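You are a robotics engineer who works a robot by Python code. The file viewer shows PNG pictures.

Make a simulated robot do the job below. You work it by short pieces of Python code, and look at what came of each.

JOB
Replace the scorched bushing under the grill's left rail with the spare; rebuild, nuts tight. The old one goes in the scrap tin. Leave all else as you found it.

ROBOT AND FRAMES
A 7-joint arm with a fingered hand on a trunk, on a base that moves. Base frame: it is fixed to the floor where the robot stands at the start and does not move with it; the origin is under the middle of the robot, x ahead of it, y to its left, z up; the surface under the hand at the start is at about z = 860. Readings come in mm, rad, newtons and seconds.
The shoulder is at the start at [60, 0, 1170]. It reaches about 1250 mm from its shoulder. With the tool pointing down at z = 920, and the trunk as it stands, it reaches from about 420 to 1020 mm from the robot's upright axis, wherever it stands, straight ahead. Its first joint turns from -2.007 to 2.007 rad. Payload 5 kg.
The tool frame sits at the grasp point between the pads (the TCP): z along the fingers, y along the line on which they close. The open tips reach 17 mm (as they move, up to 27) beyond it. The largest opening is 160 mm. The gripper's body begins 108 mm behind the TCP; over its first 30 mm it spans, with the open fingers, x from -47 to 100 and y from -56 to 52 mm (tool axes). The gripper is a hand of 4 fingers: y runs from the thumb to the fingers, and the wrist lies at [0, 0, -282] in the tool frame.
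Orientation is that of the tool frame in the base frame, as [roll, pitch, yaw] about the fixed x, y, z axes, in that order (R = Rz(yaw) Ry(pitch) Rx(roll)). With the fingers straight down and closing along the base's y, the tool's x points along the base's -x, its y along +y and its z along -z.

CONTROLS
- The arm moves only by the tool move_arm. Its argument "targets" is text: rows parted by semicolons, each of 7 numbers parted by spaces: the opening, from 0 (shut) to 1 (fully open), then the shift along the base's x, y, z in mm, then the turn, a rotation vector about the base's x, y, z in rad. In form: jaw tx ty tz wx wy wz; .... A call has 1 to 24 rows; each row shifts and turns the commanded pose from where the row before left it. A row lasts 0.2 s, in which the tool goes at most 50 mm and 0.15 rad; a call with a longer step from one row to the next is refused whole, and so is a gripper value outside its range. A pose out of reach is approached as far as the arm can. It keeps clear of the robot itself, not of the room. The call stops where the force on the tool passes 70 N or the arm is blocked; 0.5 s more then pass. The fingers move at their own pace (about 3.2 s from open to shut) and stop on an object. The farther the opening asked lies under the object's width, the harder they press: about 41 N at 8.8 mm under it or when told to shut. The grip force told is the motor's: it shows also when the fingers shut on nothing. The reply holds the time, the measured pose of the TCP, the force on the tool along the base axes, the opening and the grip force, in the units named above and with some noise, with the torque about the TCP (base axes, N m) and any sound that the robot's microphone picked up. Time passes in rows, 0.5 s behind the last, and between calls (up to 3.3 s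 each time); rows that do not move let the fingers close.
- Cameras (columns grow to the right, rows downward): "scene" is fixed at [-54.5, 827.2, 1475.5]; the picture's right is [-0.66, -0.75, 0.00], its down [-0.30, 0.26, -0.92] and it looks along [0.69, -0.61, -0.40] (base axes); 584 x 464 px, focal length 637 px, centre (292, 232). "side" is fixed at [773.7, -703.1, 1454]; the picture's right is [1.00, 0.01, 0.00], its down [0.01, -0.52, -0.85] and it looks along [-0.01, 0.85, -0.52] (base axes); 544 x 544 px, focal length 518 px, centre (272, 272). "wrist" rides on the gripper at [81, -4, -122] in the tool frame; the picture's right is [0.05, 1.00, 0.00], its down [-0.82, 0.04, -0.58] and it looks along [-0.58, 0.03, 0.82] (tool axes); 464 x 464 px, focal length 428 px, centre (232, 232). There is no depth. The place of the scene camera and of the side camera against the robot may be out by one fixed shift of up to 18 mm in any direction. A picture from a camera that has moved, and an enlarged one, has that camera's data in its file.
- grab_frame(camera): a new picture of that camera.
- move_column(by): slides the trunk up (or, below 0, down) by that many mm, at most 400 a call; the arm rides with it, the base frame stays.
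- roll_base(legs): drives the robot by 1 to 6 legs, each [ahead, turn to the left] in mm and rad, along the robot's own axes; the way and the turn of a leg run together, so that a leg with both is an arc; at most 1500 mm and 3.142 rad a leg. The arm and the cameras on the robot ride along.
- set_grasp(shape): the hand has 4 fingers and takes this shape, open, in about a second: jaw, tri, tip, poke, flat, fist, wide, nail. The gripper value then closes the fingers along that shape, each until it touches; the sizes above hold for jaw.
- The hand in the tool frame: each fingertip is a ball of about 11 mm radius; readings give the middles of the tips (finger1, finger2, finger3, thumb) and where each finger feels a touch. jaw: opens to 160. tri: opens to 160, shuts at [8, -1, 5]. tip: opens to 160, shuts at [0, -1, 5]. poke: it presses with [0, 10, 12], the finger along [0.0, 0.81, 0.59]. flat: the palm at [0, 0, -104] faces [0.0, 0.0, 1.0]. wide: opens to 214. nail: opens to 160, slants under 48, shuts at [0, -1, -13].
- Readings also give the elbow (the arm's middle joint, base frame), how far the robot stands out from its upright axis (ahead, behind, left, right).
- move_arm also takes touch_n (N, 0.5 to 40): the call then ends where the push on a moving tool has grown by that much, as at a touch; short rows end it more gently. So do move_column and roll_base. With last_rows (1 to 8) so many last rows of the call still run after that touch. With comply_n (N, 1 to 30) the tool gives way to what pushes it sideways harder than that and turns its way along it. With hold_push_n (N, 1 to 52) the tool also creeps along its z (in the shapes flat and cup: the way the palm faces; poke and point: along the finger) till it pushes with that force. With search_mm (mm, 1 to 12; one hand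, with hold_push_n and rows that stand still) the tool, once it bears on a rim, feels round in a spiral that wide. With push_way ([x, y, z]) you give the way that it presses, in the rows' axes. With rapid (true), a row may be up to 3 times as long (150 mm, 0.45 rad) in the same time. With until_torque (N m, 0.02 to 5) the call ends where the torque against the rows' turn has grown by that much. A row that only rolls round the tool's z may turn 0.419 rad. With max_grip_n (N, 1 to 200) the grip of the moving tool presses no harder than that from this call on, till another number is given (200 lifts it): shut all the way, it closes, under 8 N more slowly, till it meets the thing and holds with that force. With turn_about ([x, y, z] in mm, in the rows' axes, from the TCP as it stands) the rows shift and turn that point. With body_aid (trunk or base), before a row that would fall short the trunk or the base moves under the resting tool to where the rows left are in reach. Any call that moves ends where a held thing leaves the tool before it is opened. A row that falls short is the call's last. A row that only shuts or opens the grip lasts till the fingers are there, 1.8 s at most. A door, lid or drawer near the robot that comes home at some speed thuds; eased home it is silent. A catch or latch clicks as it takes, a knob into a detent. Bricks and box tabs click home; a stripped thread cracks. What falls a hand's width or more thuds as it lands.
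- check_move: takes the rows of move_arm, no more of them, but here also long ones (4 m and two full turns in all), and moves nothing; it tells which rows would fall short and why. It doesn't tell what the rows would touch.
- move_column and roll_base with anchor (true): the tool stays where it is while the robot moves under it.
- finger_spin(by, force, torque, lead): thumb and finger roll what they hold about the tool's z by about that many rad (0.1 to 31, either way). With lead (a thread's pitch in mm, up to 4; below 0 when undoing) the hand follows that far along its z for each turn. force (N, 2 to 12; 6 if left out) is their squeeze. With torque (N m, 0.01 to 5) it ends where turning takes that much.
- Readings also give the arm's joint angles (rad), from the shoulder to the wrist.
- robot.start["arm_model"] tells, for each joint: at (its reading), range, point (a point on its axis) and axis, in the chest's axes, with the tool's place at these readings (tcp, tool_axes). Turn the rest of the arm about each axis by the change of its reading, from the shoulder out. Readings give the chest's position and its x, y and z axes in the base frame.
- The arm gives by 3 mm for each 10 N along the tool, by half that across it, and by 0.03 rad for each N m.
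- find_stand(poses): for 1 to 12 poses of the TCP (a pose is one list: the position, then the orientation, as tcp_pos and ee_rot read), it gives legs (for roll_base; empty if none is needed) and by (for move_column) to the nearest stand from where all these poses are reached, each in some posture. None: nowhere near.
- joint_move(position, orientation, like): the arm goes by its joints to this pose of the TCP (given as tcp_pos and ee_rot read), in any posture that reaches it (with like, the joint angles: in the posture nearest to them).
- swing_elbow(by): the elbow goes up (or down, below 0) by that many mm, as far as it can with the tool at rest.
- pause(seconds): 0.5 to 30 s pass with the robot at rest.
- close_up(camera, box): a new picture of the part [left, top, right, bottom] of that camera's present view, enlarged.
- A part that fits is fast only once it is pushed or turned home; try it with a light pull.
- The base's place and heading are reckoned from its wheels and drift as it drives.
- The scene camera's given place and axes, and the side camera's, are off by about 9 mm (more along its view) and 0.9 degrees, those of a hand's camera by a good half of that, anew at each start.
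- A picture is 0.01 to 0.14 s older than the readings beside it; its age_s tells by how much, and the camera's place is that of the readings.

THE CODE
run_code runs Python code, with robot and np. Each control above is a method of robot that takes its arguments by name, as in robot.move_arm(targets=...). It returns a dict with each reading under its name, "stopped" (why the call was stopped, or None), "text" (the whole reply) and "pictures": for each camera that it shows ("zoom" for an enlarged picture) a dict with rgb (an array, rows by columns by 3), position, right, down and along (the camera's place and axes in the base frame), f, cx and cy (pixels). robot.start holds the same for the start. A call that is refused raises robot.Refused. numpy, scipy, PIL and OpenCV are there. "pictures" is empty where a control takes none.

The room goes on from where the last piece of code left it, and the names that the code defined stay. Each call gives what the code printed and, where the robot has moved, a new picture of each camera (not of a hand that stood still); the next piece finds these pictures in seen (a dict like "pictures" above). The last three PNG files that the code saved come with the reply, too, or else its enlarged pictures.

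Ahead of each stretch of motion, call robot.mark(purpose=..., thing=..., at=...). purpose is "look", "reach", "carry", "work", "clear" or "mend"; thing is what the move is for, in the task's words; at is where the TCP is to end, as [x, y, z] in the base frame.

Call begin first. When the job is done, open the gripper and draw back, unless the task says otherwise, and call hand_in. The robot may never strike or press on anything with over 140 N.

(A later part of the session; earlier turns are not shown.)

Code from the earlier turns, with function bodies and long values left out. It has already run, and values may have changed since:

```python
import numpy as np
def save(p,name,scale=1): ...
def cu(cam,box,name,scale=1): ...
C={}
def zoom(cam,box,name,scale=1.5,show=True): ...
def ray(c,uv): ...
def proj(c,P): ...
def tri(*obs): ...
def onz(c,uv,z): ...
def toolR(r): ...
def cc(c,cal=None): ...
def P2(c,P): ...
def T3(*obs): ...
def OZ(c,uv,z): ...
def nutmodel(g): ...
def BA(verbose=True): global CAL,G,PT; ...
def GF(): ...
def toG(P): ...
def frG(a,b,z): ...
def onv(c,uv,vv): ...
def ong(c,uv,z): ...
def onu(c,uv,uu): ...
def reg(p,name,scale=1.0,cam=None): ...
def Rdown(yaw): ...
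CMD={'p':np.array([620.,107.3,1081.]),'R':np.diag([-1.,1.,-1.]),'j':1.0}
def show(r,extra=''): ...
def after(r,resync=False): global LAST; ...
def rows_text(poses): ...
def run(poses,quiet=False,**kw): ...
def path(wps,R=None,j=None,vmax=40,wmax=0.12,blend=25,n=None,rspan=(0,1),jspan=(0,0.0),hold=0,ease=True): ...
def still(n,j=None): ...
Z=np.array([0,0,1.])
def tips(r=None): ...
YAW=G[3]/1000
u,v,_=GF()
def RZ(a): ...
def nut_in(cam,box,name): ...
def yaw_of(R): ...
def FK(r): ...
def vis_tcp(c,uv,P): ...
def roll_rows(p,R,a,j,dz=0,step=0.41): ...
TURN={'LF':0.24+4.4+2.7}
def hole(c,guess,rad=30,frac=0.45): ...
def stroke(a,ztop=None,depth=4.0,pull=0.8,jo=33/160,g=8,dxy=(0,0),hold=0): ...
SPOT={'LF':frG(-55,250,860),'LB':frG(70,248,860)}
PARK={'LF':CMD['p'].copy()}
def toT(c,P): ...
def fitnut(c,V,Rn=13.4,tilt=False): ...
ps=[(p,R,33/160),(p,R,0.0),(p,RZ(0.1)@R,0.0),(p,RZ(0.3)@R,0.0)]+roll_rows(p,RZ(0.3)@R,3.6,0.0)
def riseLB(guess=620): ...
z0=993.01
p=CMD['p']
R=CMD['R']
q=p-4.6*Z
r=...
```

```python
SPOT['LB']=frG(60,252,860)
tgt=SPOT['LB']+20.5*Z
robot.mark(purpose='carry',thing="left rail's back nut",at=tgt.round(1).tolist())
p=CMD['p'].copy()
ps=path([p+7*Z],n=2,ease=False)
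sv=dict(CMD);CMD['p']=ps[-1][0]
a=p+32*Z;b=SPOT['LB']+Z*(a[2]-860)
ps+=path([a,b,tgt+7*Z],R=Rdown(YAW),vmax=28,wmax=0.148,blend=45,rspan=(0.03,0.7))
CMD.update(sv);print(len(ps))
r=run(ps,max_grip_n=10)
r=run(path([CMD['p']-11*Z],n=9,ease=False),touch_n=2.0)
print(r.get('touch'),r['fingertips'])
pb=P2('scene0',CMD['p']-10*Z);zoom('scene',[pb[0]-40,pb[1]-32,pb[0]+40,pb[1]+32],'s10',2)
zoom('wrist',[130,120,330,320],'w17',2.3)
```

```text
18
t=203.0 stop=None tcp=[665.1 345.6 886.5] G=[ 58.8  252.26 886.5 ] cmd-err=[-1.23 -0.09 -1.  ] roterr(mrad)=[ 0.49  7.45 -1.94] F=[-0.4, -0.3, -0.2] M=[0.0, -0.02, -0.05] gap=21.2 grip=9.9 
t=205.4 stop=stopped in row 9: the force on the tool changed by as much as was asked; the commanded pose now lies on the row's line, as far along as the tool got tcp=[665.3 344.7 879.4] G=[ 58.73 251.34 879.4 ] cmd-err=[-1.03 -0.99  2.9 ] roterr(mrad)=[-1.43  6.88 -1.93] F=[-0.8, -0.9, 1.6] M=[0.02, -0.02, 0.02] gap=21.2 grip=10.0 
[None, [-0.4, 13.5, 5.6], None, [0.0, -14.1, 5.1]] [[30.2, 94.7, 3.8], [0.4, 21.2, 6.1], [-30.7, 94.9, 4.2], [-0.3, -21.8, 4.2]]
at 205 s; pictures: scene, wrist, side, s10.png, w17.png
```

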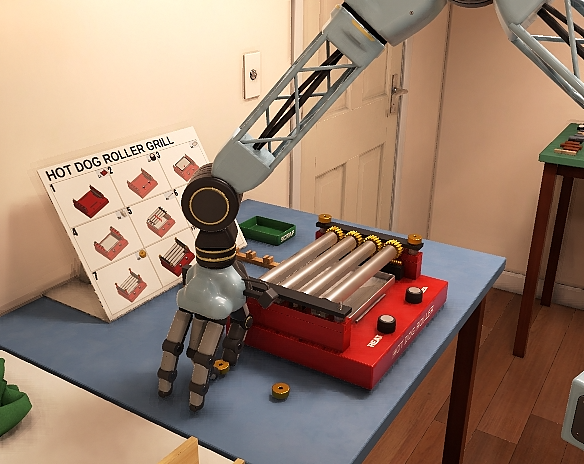

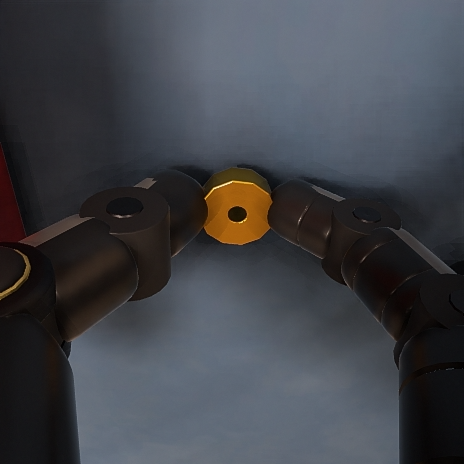

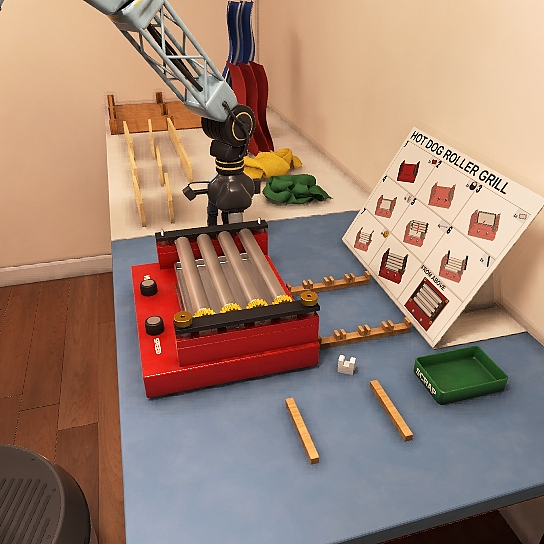

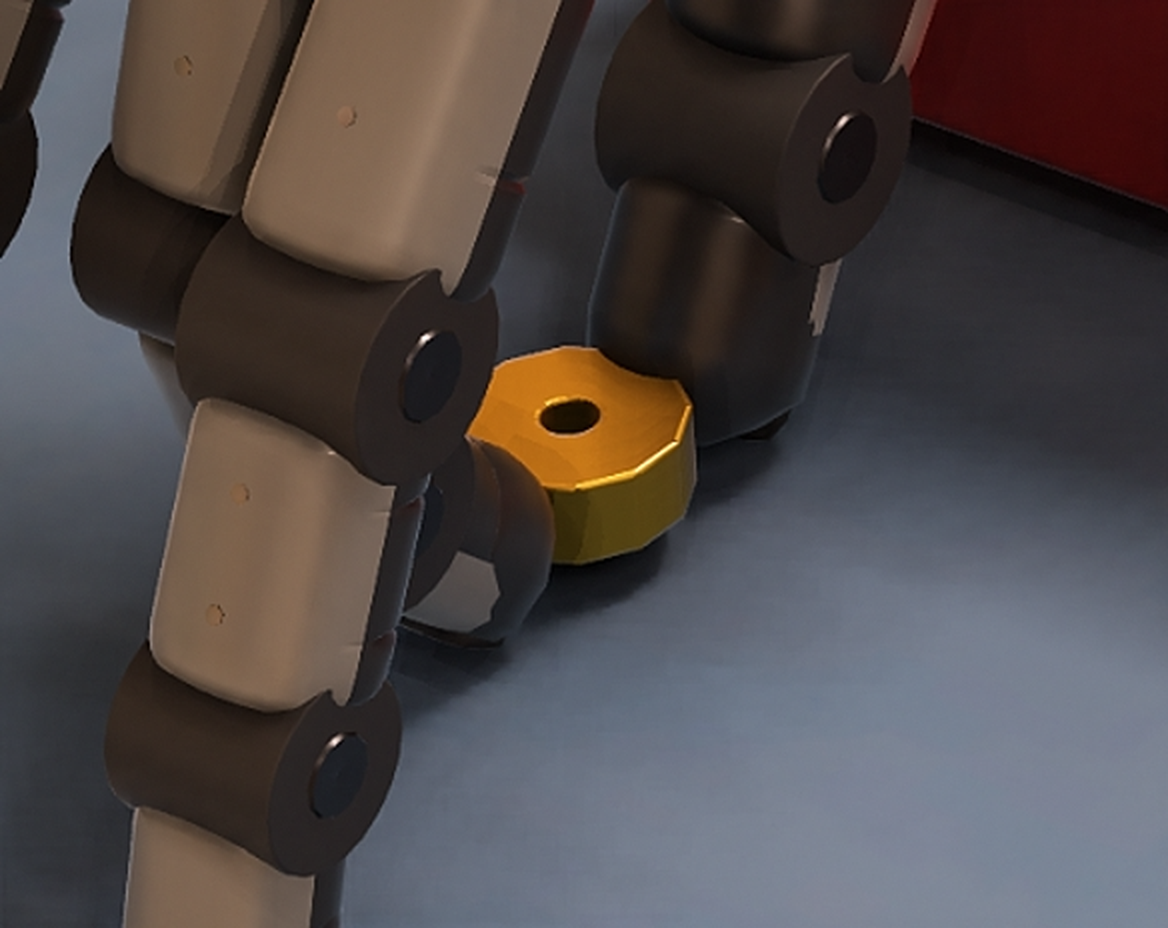

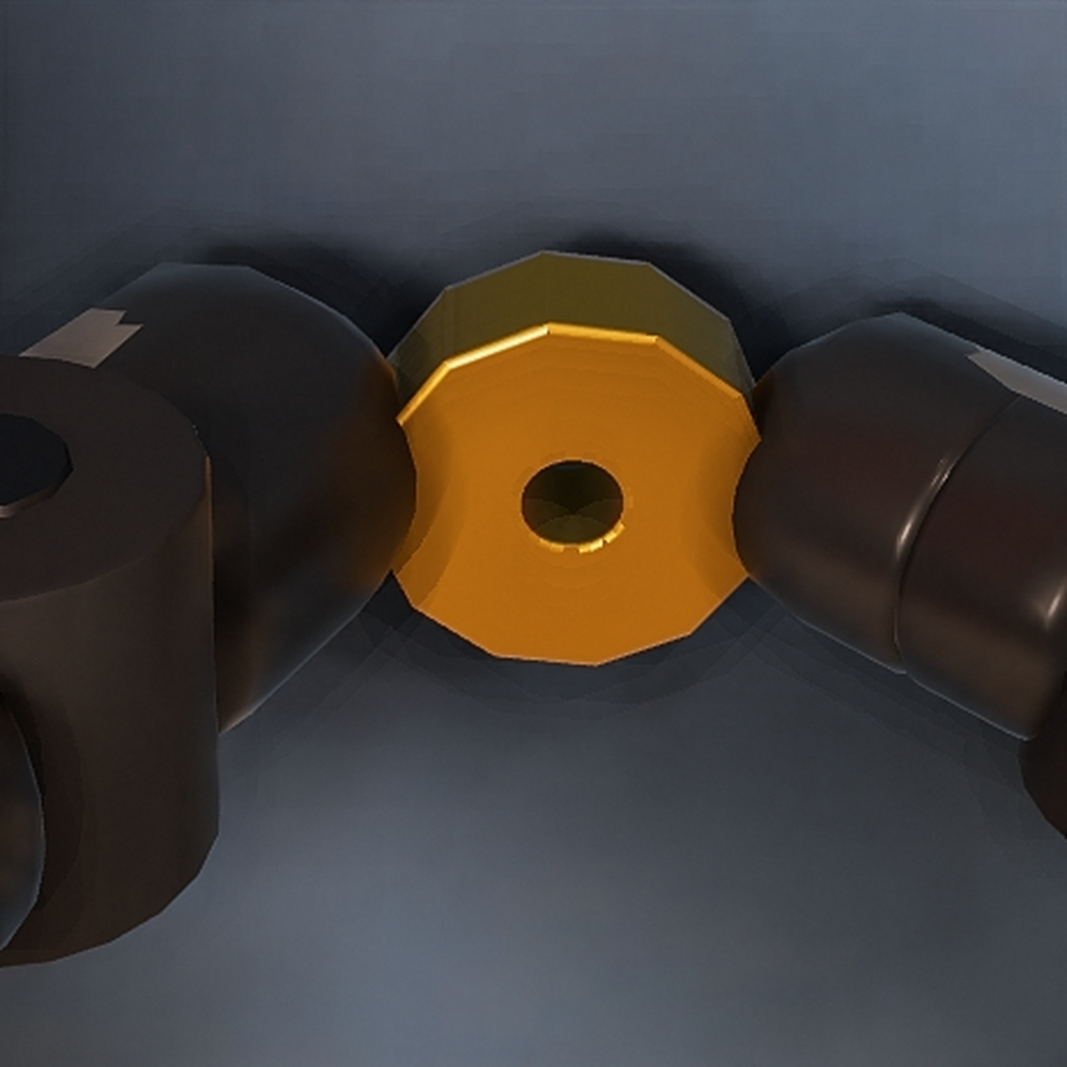

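```python
PARK['LB']=CMD['p'].copy()
robot.mark(purpose='clear',thing="left rail's back nut",at=(CMD['p']+30*Z).round(1).tolist())
p=CMD['p'].copy();R=CMD['R']
r=run([(p+0.4*Z,R,CMD['j']),(p+0.4*Z,R,38/160),(p+4*Z,R,38/160),(p+14*Z,R,38/160),(p+32*Z,R,38/160)],max_grip_n=10)
zoom('wrist',[130,80,330,280],'w18',2.3)
tgt=frG(0,150.5,983)
robot.mark(purpose='reach',thing="left rail",at=tgt.round(1).tolist())
p=CMD['p'].copy();a=p.copy();a[2]=1050;b=tgt.copy();b[2]=1050
r=run(path([a,b],R=Rdown(YAW),vmax=35,blend=50,j=70/160))
r=after(robot.set_grasp(shape='jaw'));CMD['j']=1.0
r=run(path([frG(0,150.5,1012)],j=42/160,n=12,hold=1))
print(r['fingertips'])
zoom('wrist',[92,60,372,340],'w19',2.3)
zoom('scene',[pb[0]-40,pb[1]-32,pb[0]+40,pb[1]+32],'s10',2)
```

```text
t=207.9 stop=None tcp=[665.7 342.8 908.9] G=[ 58.57 249.41 908.9 ] cmd-err=[ 0.4 -1.9 -2.5] roterr(mrad)=[ 1.92  0.57 -0.01] F=[0.1, -0.7, -0.4] M=[0.06, -0.02, 0.0] gap=37.4 grip=0.0 
t=210.2 stop=None tcp=[ 638.1  231.1 1048.3] G=[   0.13  150.3  1048.3 ] cmd-err=[ 0.19 -0.16 -1.7 ] roterr(mrad)=[ 1.14 -1.75  2.07] F=[-0.8, -0.5, 0.4] M=[0.01, -0.01, 0.02] gap=69.3 grip=0.1 
t=214.2 stop=None tcp=[ 637.1  229.8 1011.8] G=[  -1.2   149.34 1011.8 ] cmd-err=[-0.81 -1.46 -0.2 ] roterr(mrad)=[0.57 0.17 2.07] F=[-0.4, -0.1, 0.3] M=[-0.02, -0.01, 0.0] gap=41.5 grip=0.0 
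[[29.4, 31.6, 7.4], [-0.6, 31.5, 6.7], [-30.6, 30.5, 7.0], [0.3, -33.5, 3.4]]
at 214 s; pictures: scene, wrist, side, w18.png, w19.png, s10.png
```

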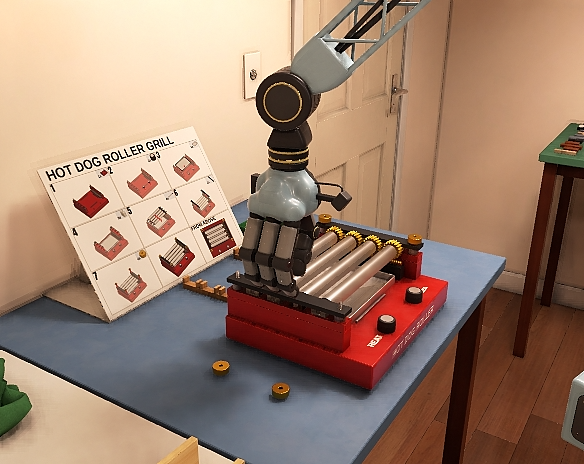

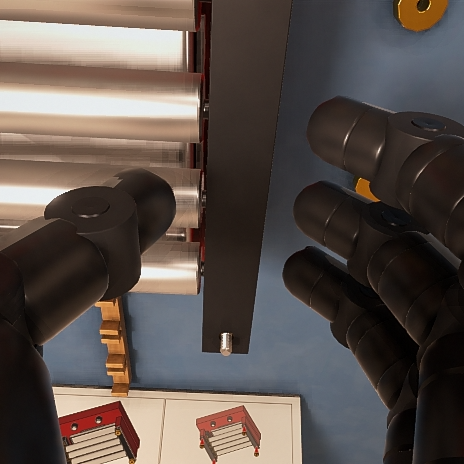

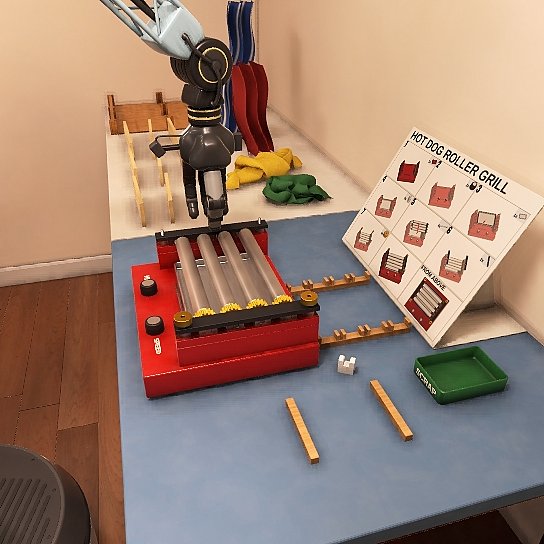

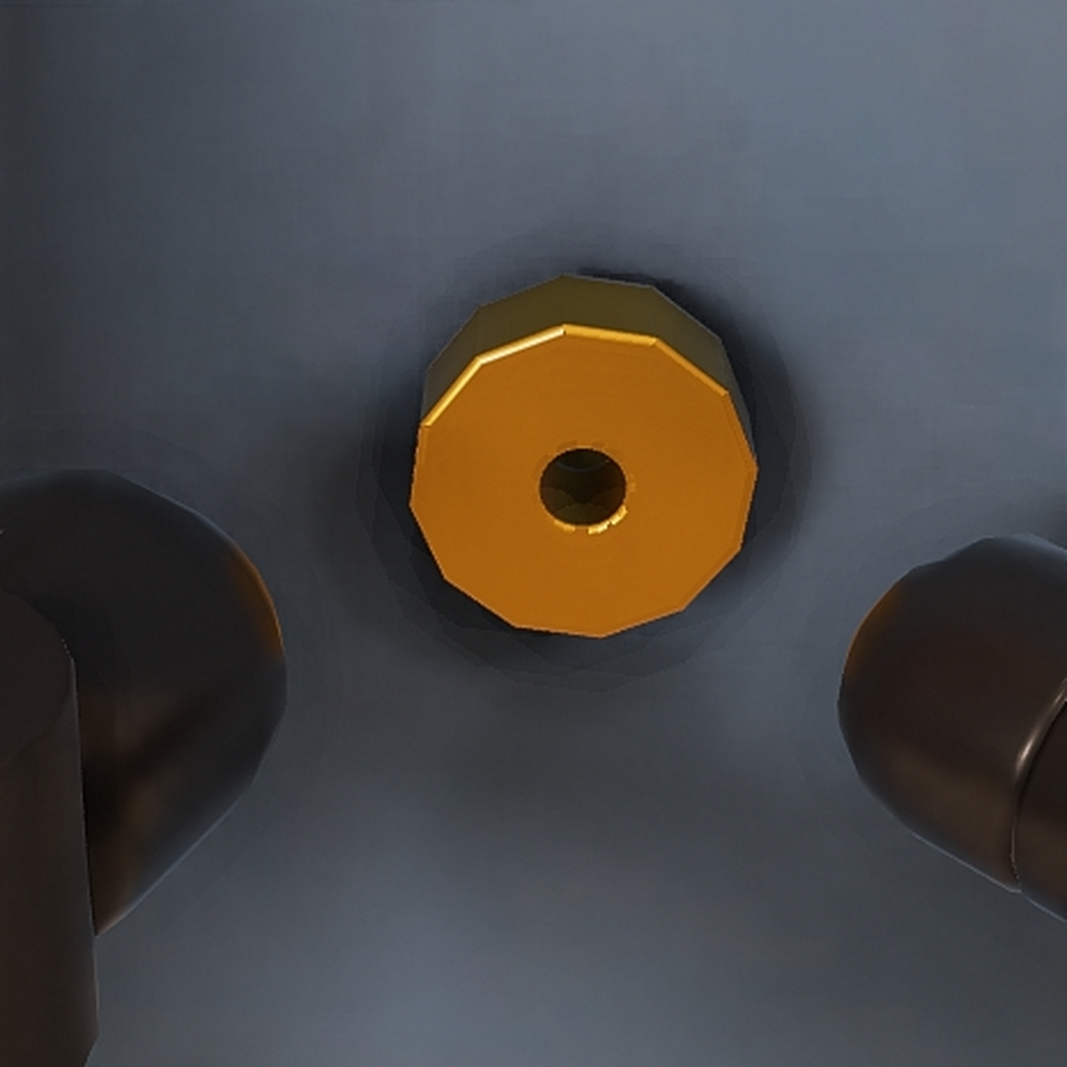

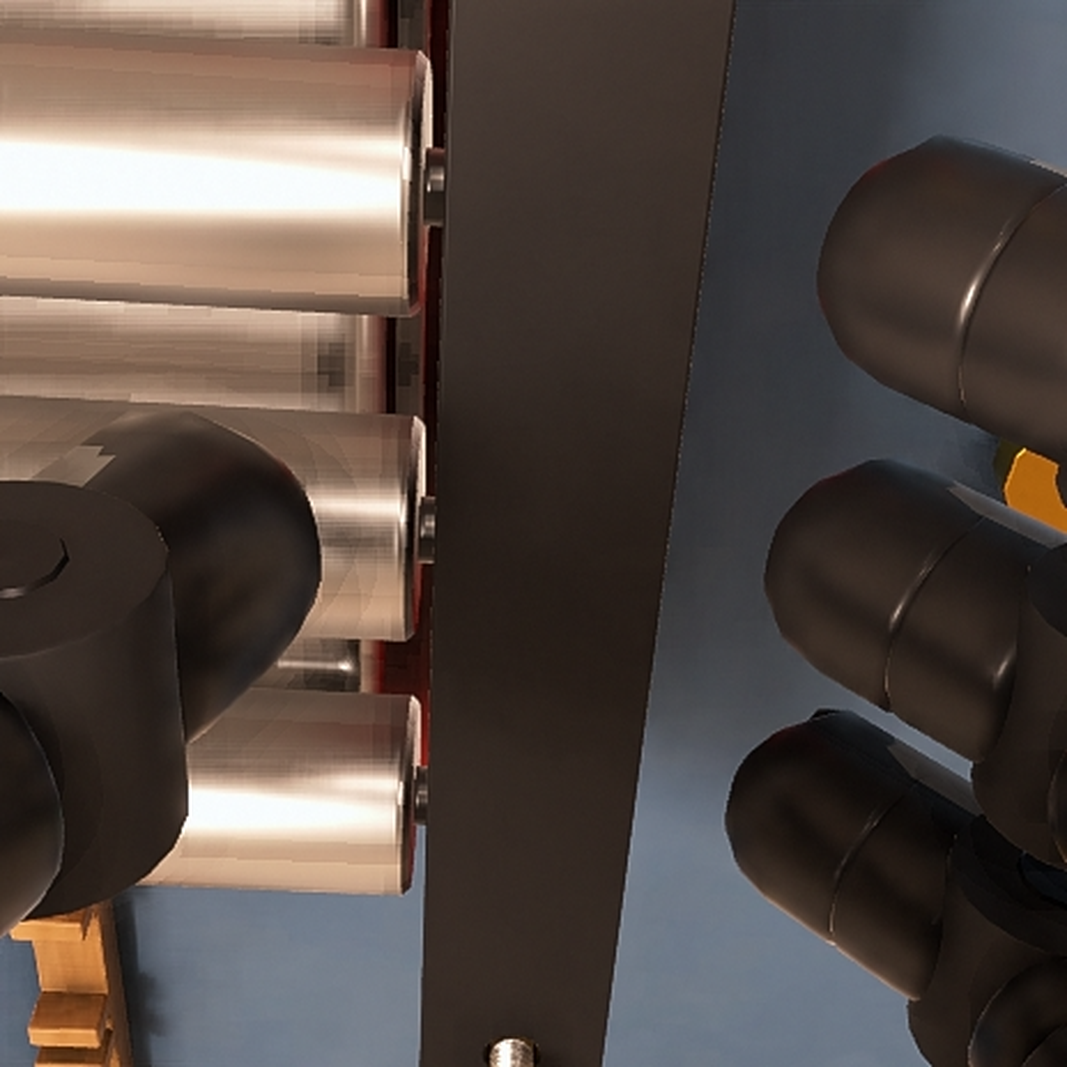

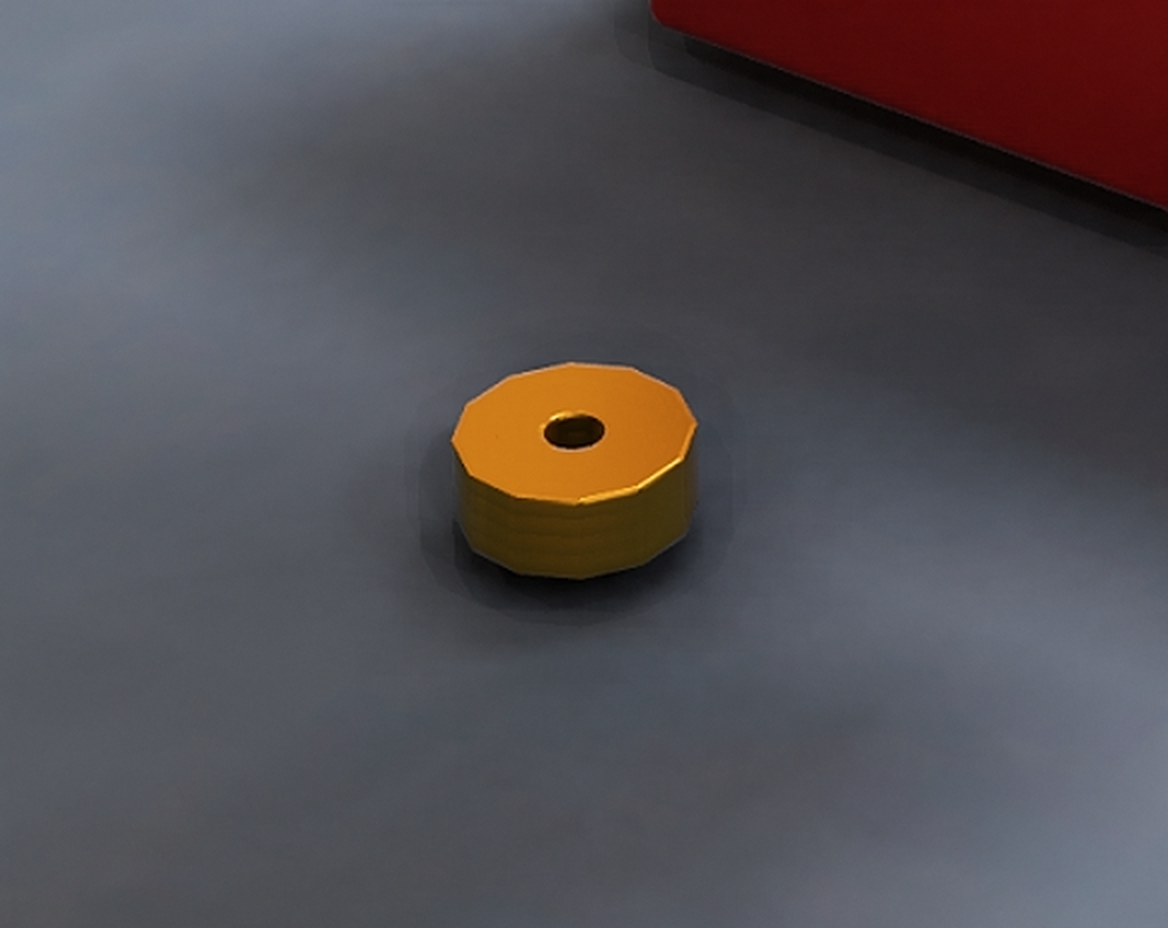

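```python
def roller_from_sil(c,p1,p2,zc=964.5):
    o,d1=ray(cc(c),p1);_,d2=ray(cc(c),p2)
    u,v,c0=GF();o2=np.array([(o-c0)@u,o[2]])
    a=[np.arctan2(d@u,-d[2]) for d in(d1,d2)];am=np.mean(a);h=abs(a[1]-a[0])/2
    D=(o2[1]-zc)/np.cos(am);return o2[0]+D*np.sin(am),D*np.sin(h)
for p1,p2 in [((300,43),(300,309)),((300,409),(300,637)),((300,690),(300,890))]: print(roller_from_sil('w19',p1,p2))
print([ong('w19',p,979.3) for p in[(447,200),(425,900),(718,200),(622,900)]],toG(C['w19']['t']))
print('axles',[ong('w19',p,964.5) for p in[(435,150),(435,228),(428,497),(428,565),(421,768),(421,825)]])
print('ends',[ong('w19',p,964.5) for p in[(423,50),(415,315),(418,417),(408,640)]])
zoom('wrist',[180,305,270,395],'w20',2)
print('parked LB',OZ('s10',(574,431),874.2),OZ('w18',(583,487),874.2))
```

```text
(np.float64(-21.105408790130255), np.float64(13.488746161277628))
(np.float64(21.44483732112691), np.float64(13.712833951007017))
(np.float64(63.58177107095267), np.float64(13.510619942713952))
[array([-25.11, 138.95, 979.3 ]), array([ 68.88, 138.53, 979.3 ]), array([-26.65, 165.3 , 979.3 ]), array([ 67.32, 164.25, 979.3 ])] [  -0.63  150.6  1010.55]
axles [array([-25.01, 137.  , 964.5 ]), array([-16.55, 137.18, 964.5 ]), array([ 16.83, 137.08, 964.5 ]), array([ 26.45, 137.26, 964.5 ]), array([ 58.82, 136.95, 964.5 ]), array([ 69.01, 137.12, 964.5 ])]
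ends [array([-35.12, 135.56, 964.5 ]), array([ -6.39, 135.18, 964.5 ]), array([  6.24, 135.71, 964.5 ]), array([ 37.88, 134.94, 964.5 ])]
parked LB [665.42 345.75 874.2 ] [667.26 344.56 874.2 ]
at 214 s; pictures: w20.png
```

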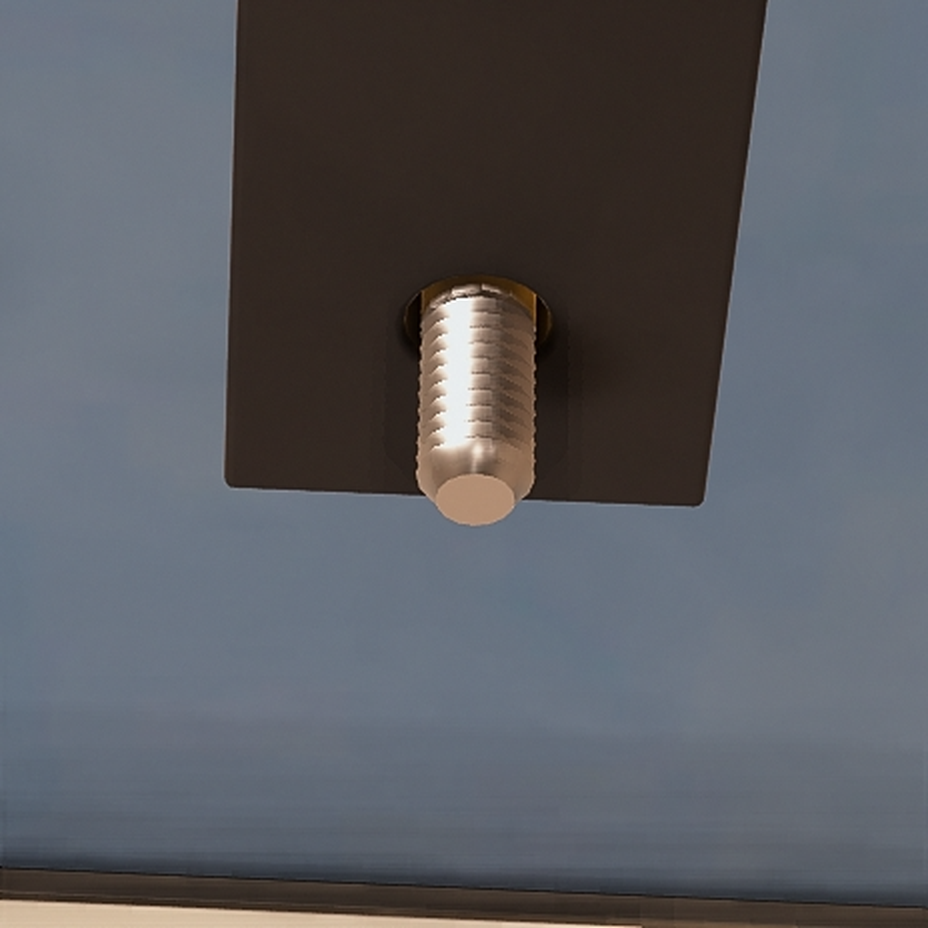

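```python
q=CMD['p']+0.8*u+0.8*v;q[2]=990
q2=q.copy();q2[2]=978
sv=dict(CMD);ps=path([q],j=36/160,n=5,ease=False);CMD['p']=q;CMD['j']=36/160;ps+=path([q2],n=8,ease=False);CMD.update(sv)
r=run(ps,touch_n=3)
print(r['fingertips'],r.get('touch'),toG(tips()))
zoom('wrist',[92,60,372,340],'w21',2.3)
zoom('side',[170,180,260,270],'d10',2)
```

```text
t=217.0 stop=stopped in row 12: the force on the tool changed by as much as was asked; the commanded pose now lies on the row's line, as far along as the tool got tcp=[638.4 233.1 982.9] G=[  0.99 152.13 982.9 ] cmd-err=[-0.05  0.85  4.9 ] roterr(mrad)=[-1.53 -0.46  0.07] F=[-3.0, -0.8, 1.3] M=[-0.05, 0.01, -0.1] gap=36.0 grip=0.1 
[[29.5, 28.7, 6.0], [0.3, 29.0, 5.8], [-30.2, 29.1, 6.3], [0.0, -30.5, 4.4]] [None, None, None, [-9.4, -32.1, 11.5]] [[-28.51 180.82 976.85]
 [  0.69 181.12 977.05]
 [ 31.19 181.22 976.55]
 [  1.   121.62 978.55]]
at 217 s; pictures: scene, wrist, side, w21.png, d10.png
```

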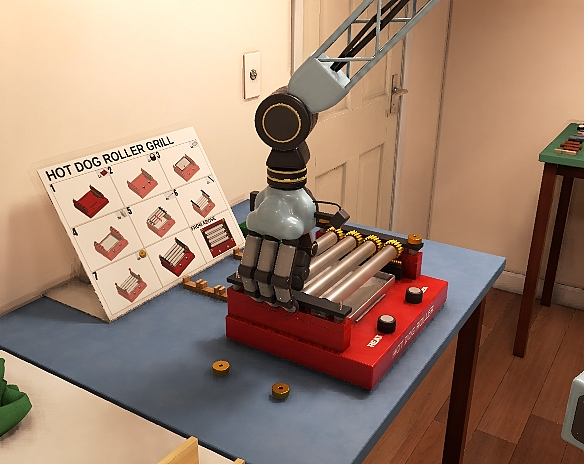

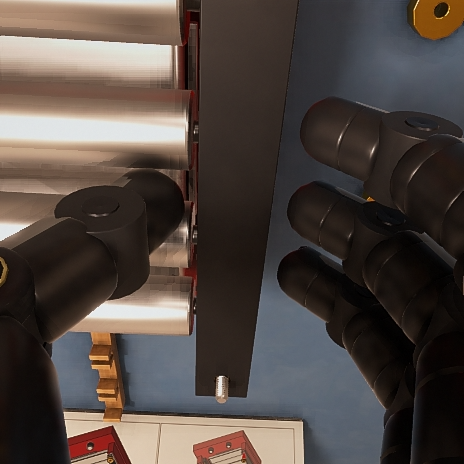

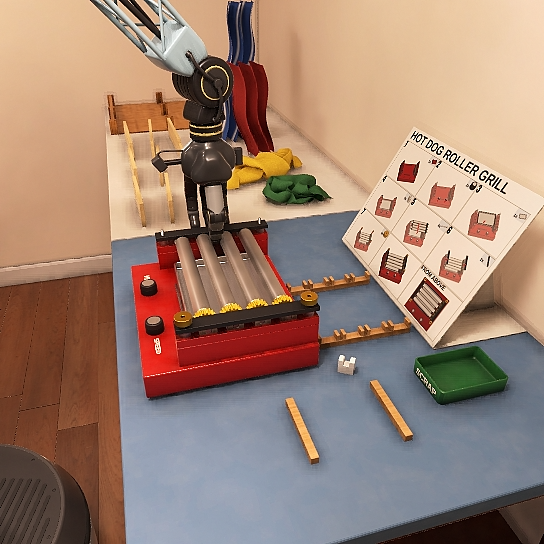

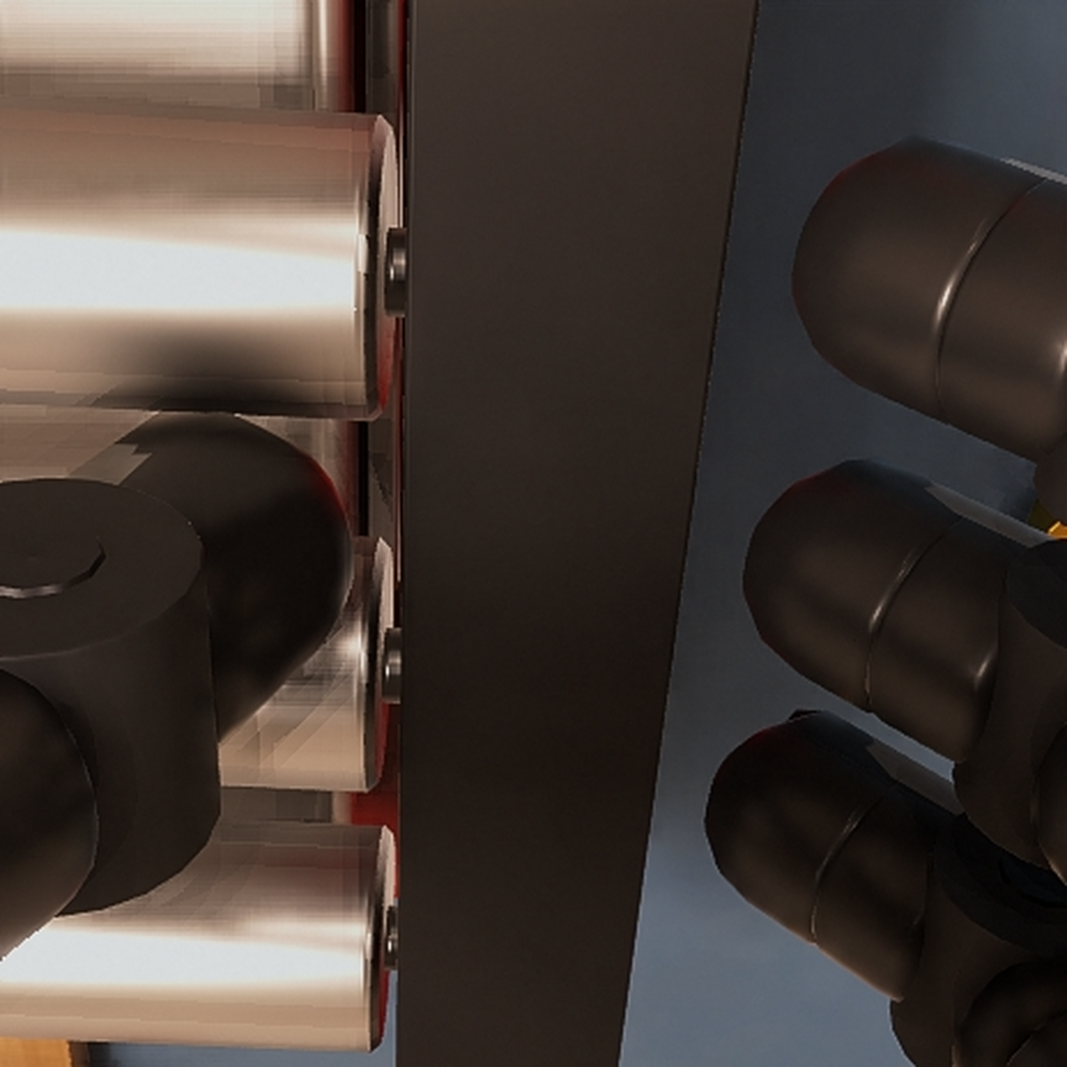

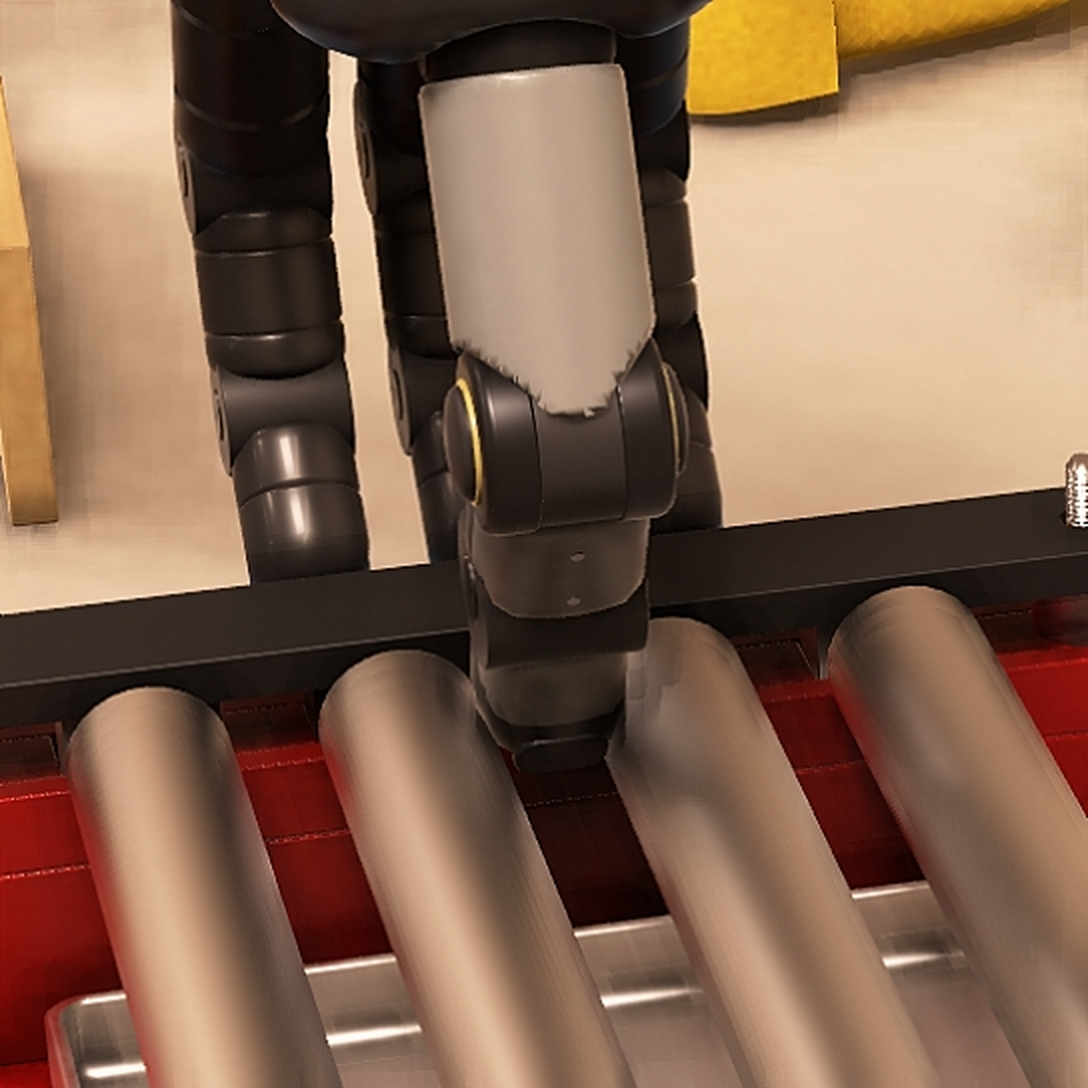

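```python
p=CMD['p']-1.0*u-0.6*v-0.4*Z;R=Rdown(YAW)
r=run([(p,R,33/160),(p,R,0.0),(p,R,0.0),(p,R,0.0)],max_grip_n=20)
print(r['fingertips'],r.get('touch'),r.get('mean force'))
zoom('wrist',[0,0,464,464],'wRailSeat',2,show=False)
RAILGRIP=CMD['p'].copy()
robot.mark(purpose='carry',thing="left rail",at=frG(100,-290,881).round(1).tolist())
r=run(path([p+24*Z],n=8,ease=False,hold=2),touch_n=8)
print(r['fingertips'],r.get('touch'),r.get('mean force'))
zoom('scene',[220,240,360,351],'s11',2)
zoom('wrist',[0,0,464,464],'wRailUp',2)
```

```text
t=218.2 stop=None tcp=[638.  230.6 982.5] G=[ -0.11 149.85 982.5 ] cmd-err=[ 0.39 -1.64  0.  ] roterr(mrad)=[0.57 0.17 2.07] F=[-0.4, 0.1, 0.8] M=[0.01, -0.02, -0.01] gap=28.3 grip=13.4 
[[29.7, 22.1, 5.0], [-0.2, 23.1, 4.9], [-30.2, 22.4, 5.5], [-0.5, -22.3, 1.9]] [[30.1, 14.3, 5.2], [-0.1, 14.1, 5.0], [-29.4, 14.0, 5.1], [-1.2, -12.5, 2.6]] [-0.61, -1.63, 0.66]
t=220.4 stop=None tcp=[ 636.8  231.2 1006.6] G=[  -1.08  150.77 1006.6 ] cmd-err=[-0.81 -1.04  0.1 ] roterr(mrad)=[0.57 0.17 2.07] F=[-0.4, -1.2, -0.8] M=[0.0, 0.03, 0.0] gap=25.3 grip=20.6 
[[30.4, 22.8, 6.4], [-0.3, 22.0, 6.0], [-29.6, 22.4, 5.6], [0.1, -21.5, 3.5]] [[29.5, 14.4, 5.4], [-0.3, 13.7, 7.4], [-30.5, 14.1, 5.9], [0.0, -11.5, 2.5]] [-0.23, -0.3, -0.52]
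at 220 s; pictures: scene, wrist, side, s11.png, wRailUp.png
```

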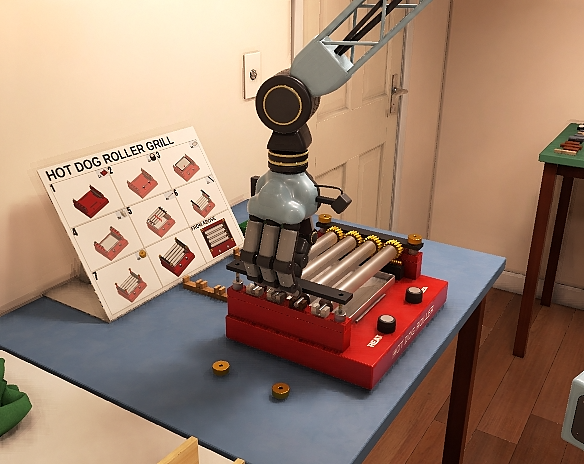

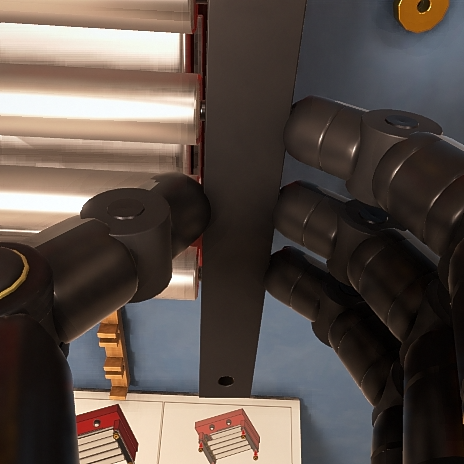

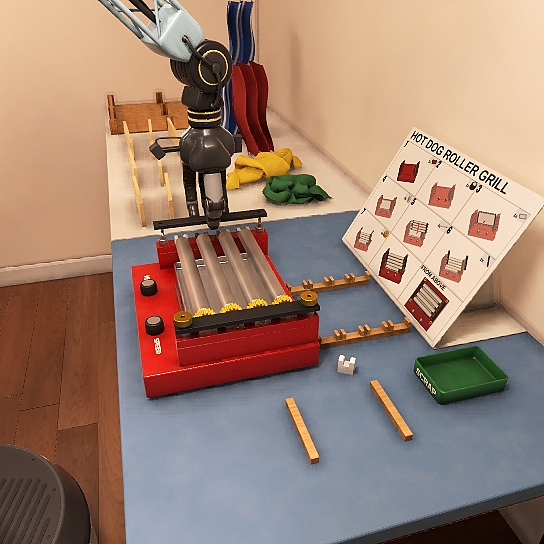

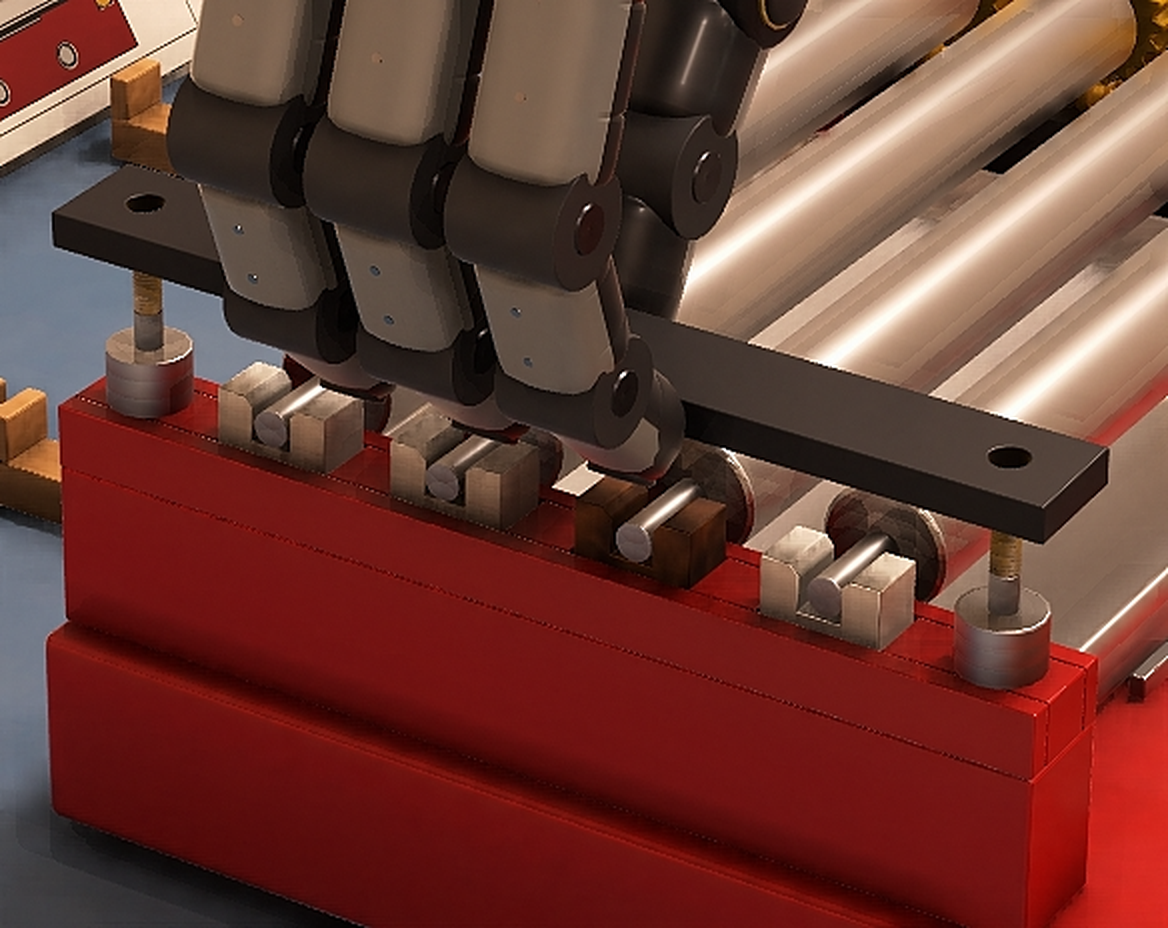

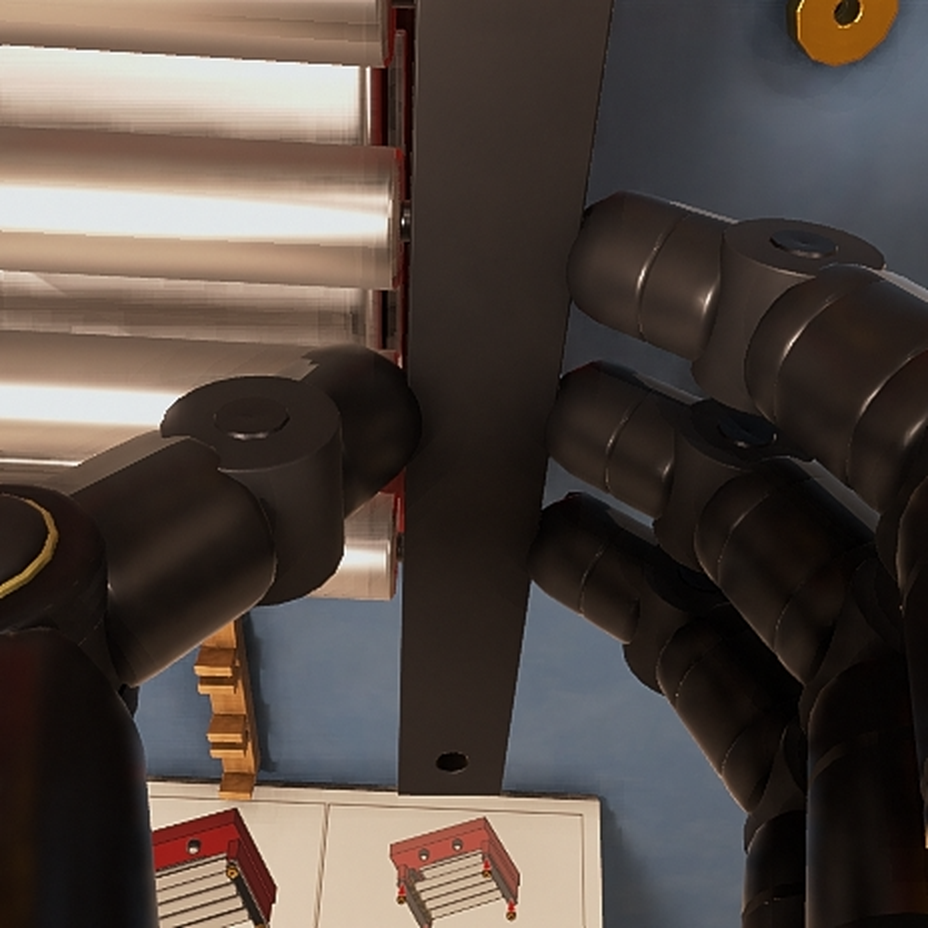

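```python
tgt=frG(111,-333,882)
robot.mark(purpose='carry',thing="left rail",at=tgt.round(1).tolist())
p=CMD['p'].copy();a=p.copy();a[2]=1050;b=tgt.copy();b[2]=1050
ps=path([a,b,tgt+12*Z],vmax=36,blend=90);print(len(ps))
print([toG(q[0]).round(0).tolist() for q in ps])
r=run(ps)
print(r['fingertips'],r.get('touch'))
zoom('side',[260,370,440,544],'d11',2)
```

```text
20
[[-0.0, 152.0, 1021.0], [3.0, 138.0, 1042.0], [11.0, 103.0, 1049.0], [19.0, 69.0, 1050.0], [27.0, 34.0, 1050.0], [35.0, -1.0, 1050.0], [43.0, -36.0, 1050.0], [51.0, -71.0, 1050.0], [59.0, -106.0, 1050.0], [67.0, -141.0, 1050.0], [75.0, -175.0, 1050.0], [83.0, -210.0, 1050.0], [91.0, -245.0, 1050.0], [99.0, -280.0, 1046.0], [106.0, -311.0, 1031.0], [110.0, -329.0, 1001.0], [111.0, -333.0, 966.0], [111.0, -333.0, 930.0], [111.0, -333.0, 905.0], [111.0, -333.0, 894.0]]
t=224.9 stop=None tcp=[ 882.6 -200.5  895.4] G=[ 110.75 -333.25  895.4 ] cmd-err=[-0.16 -0.31  1.4 ] roterr(mrad)=[0.57 0.17 2.07] F=[0.9, 0.0, -1.3] M=[0.02, 0.03, 0.03] gap=25.3 grip=19.9 
[[29.9, 21.8, 5.4], [-0.3, 22.0, 6.0], [-29.6, 22.4, 5.6], [0.1, -21.5, 3.5]] [[29.9, 14.0, 4.6], [0.3, 13.8, 4.9], [-29.8, 13.9, 6.4], [0.2, -11.6, 2.3]]
at 225 s; pictures: scene, wrist, side, d11.png
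```

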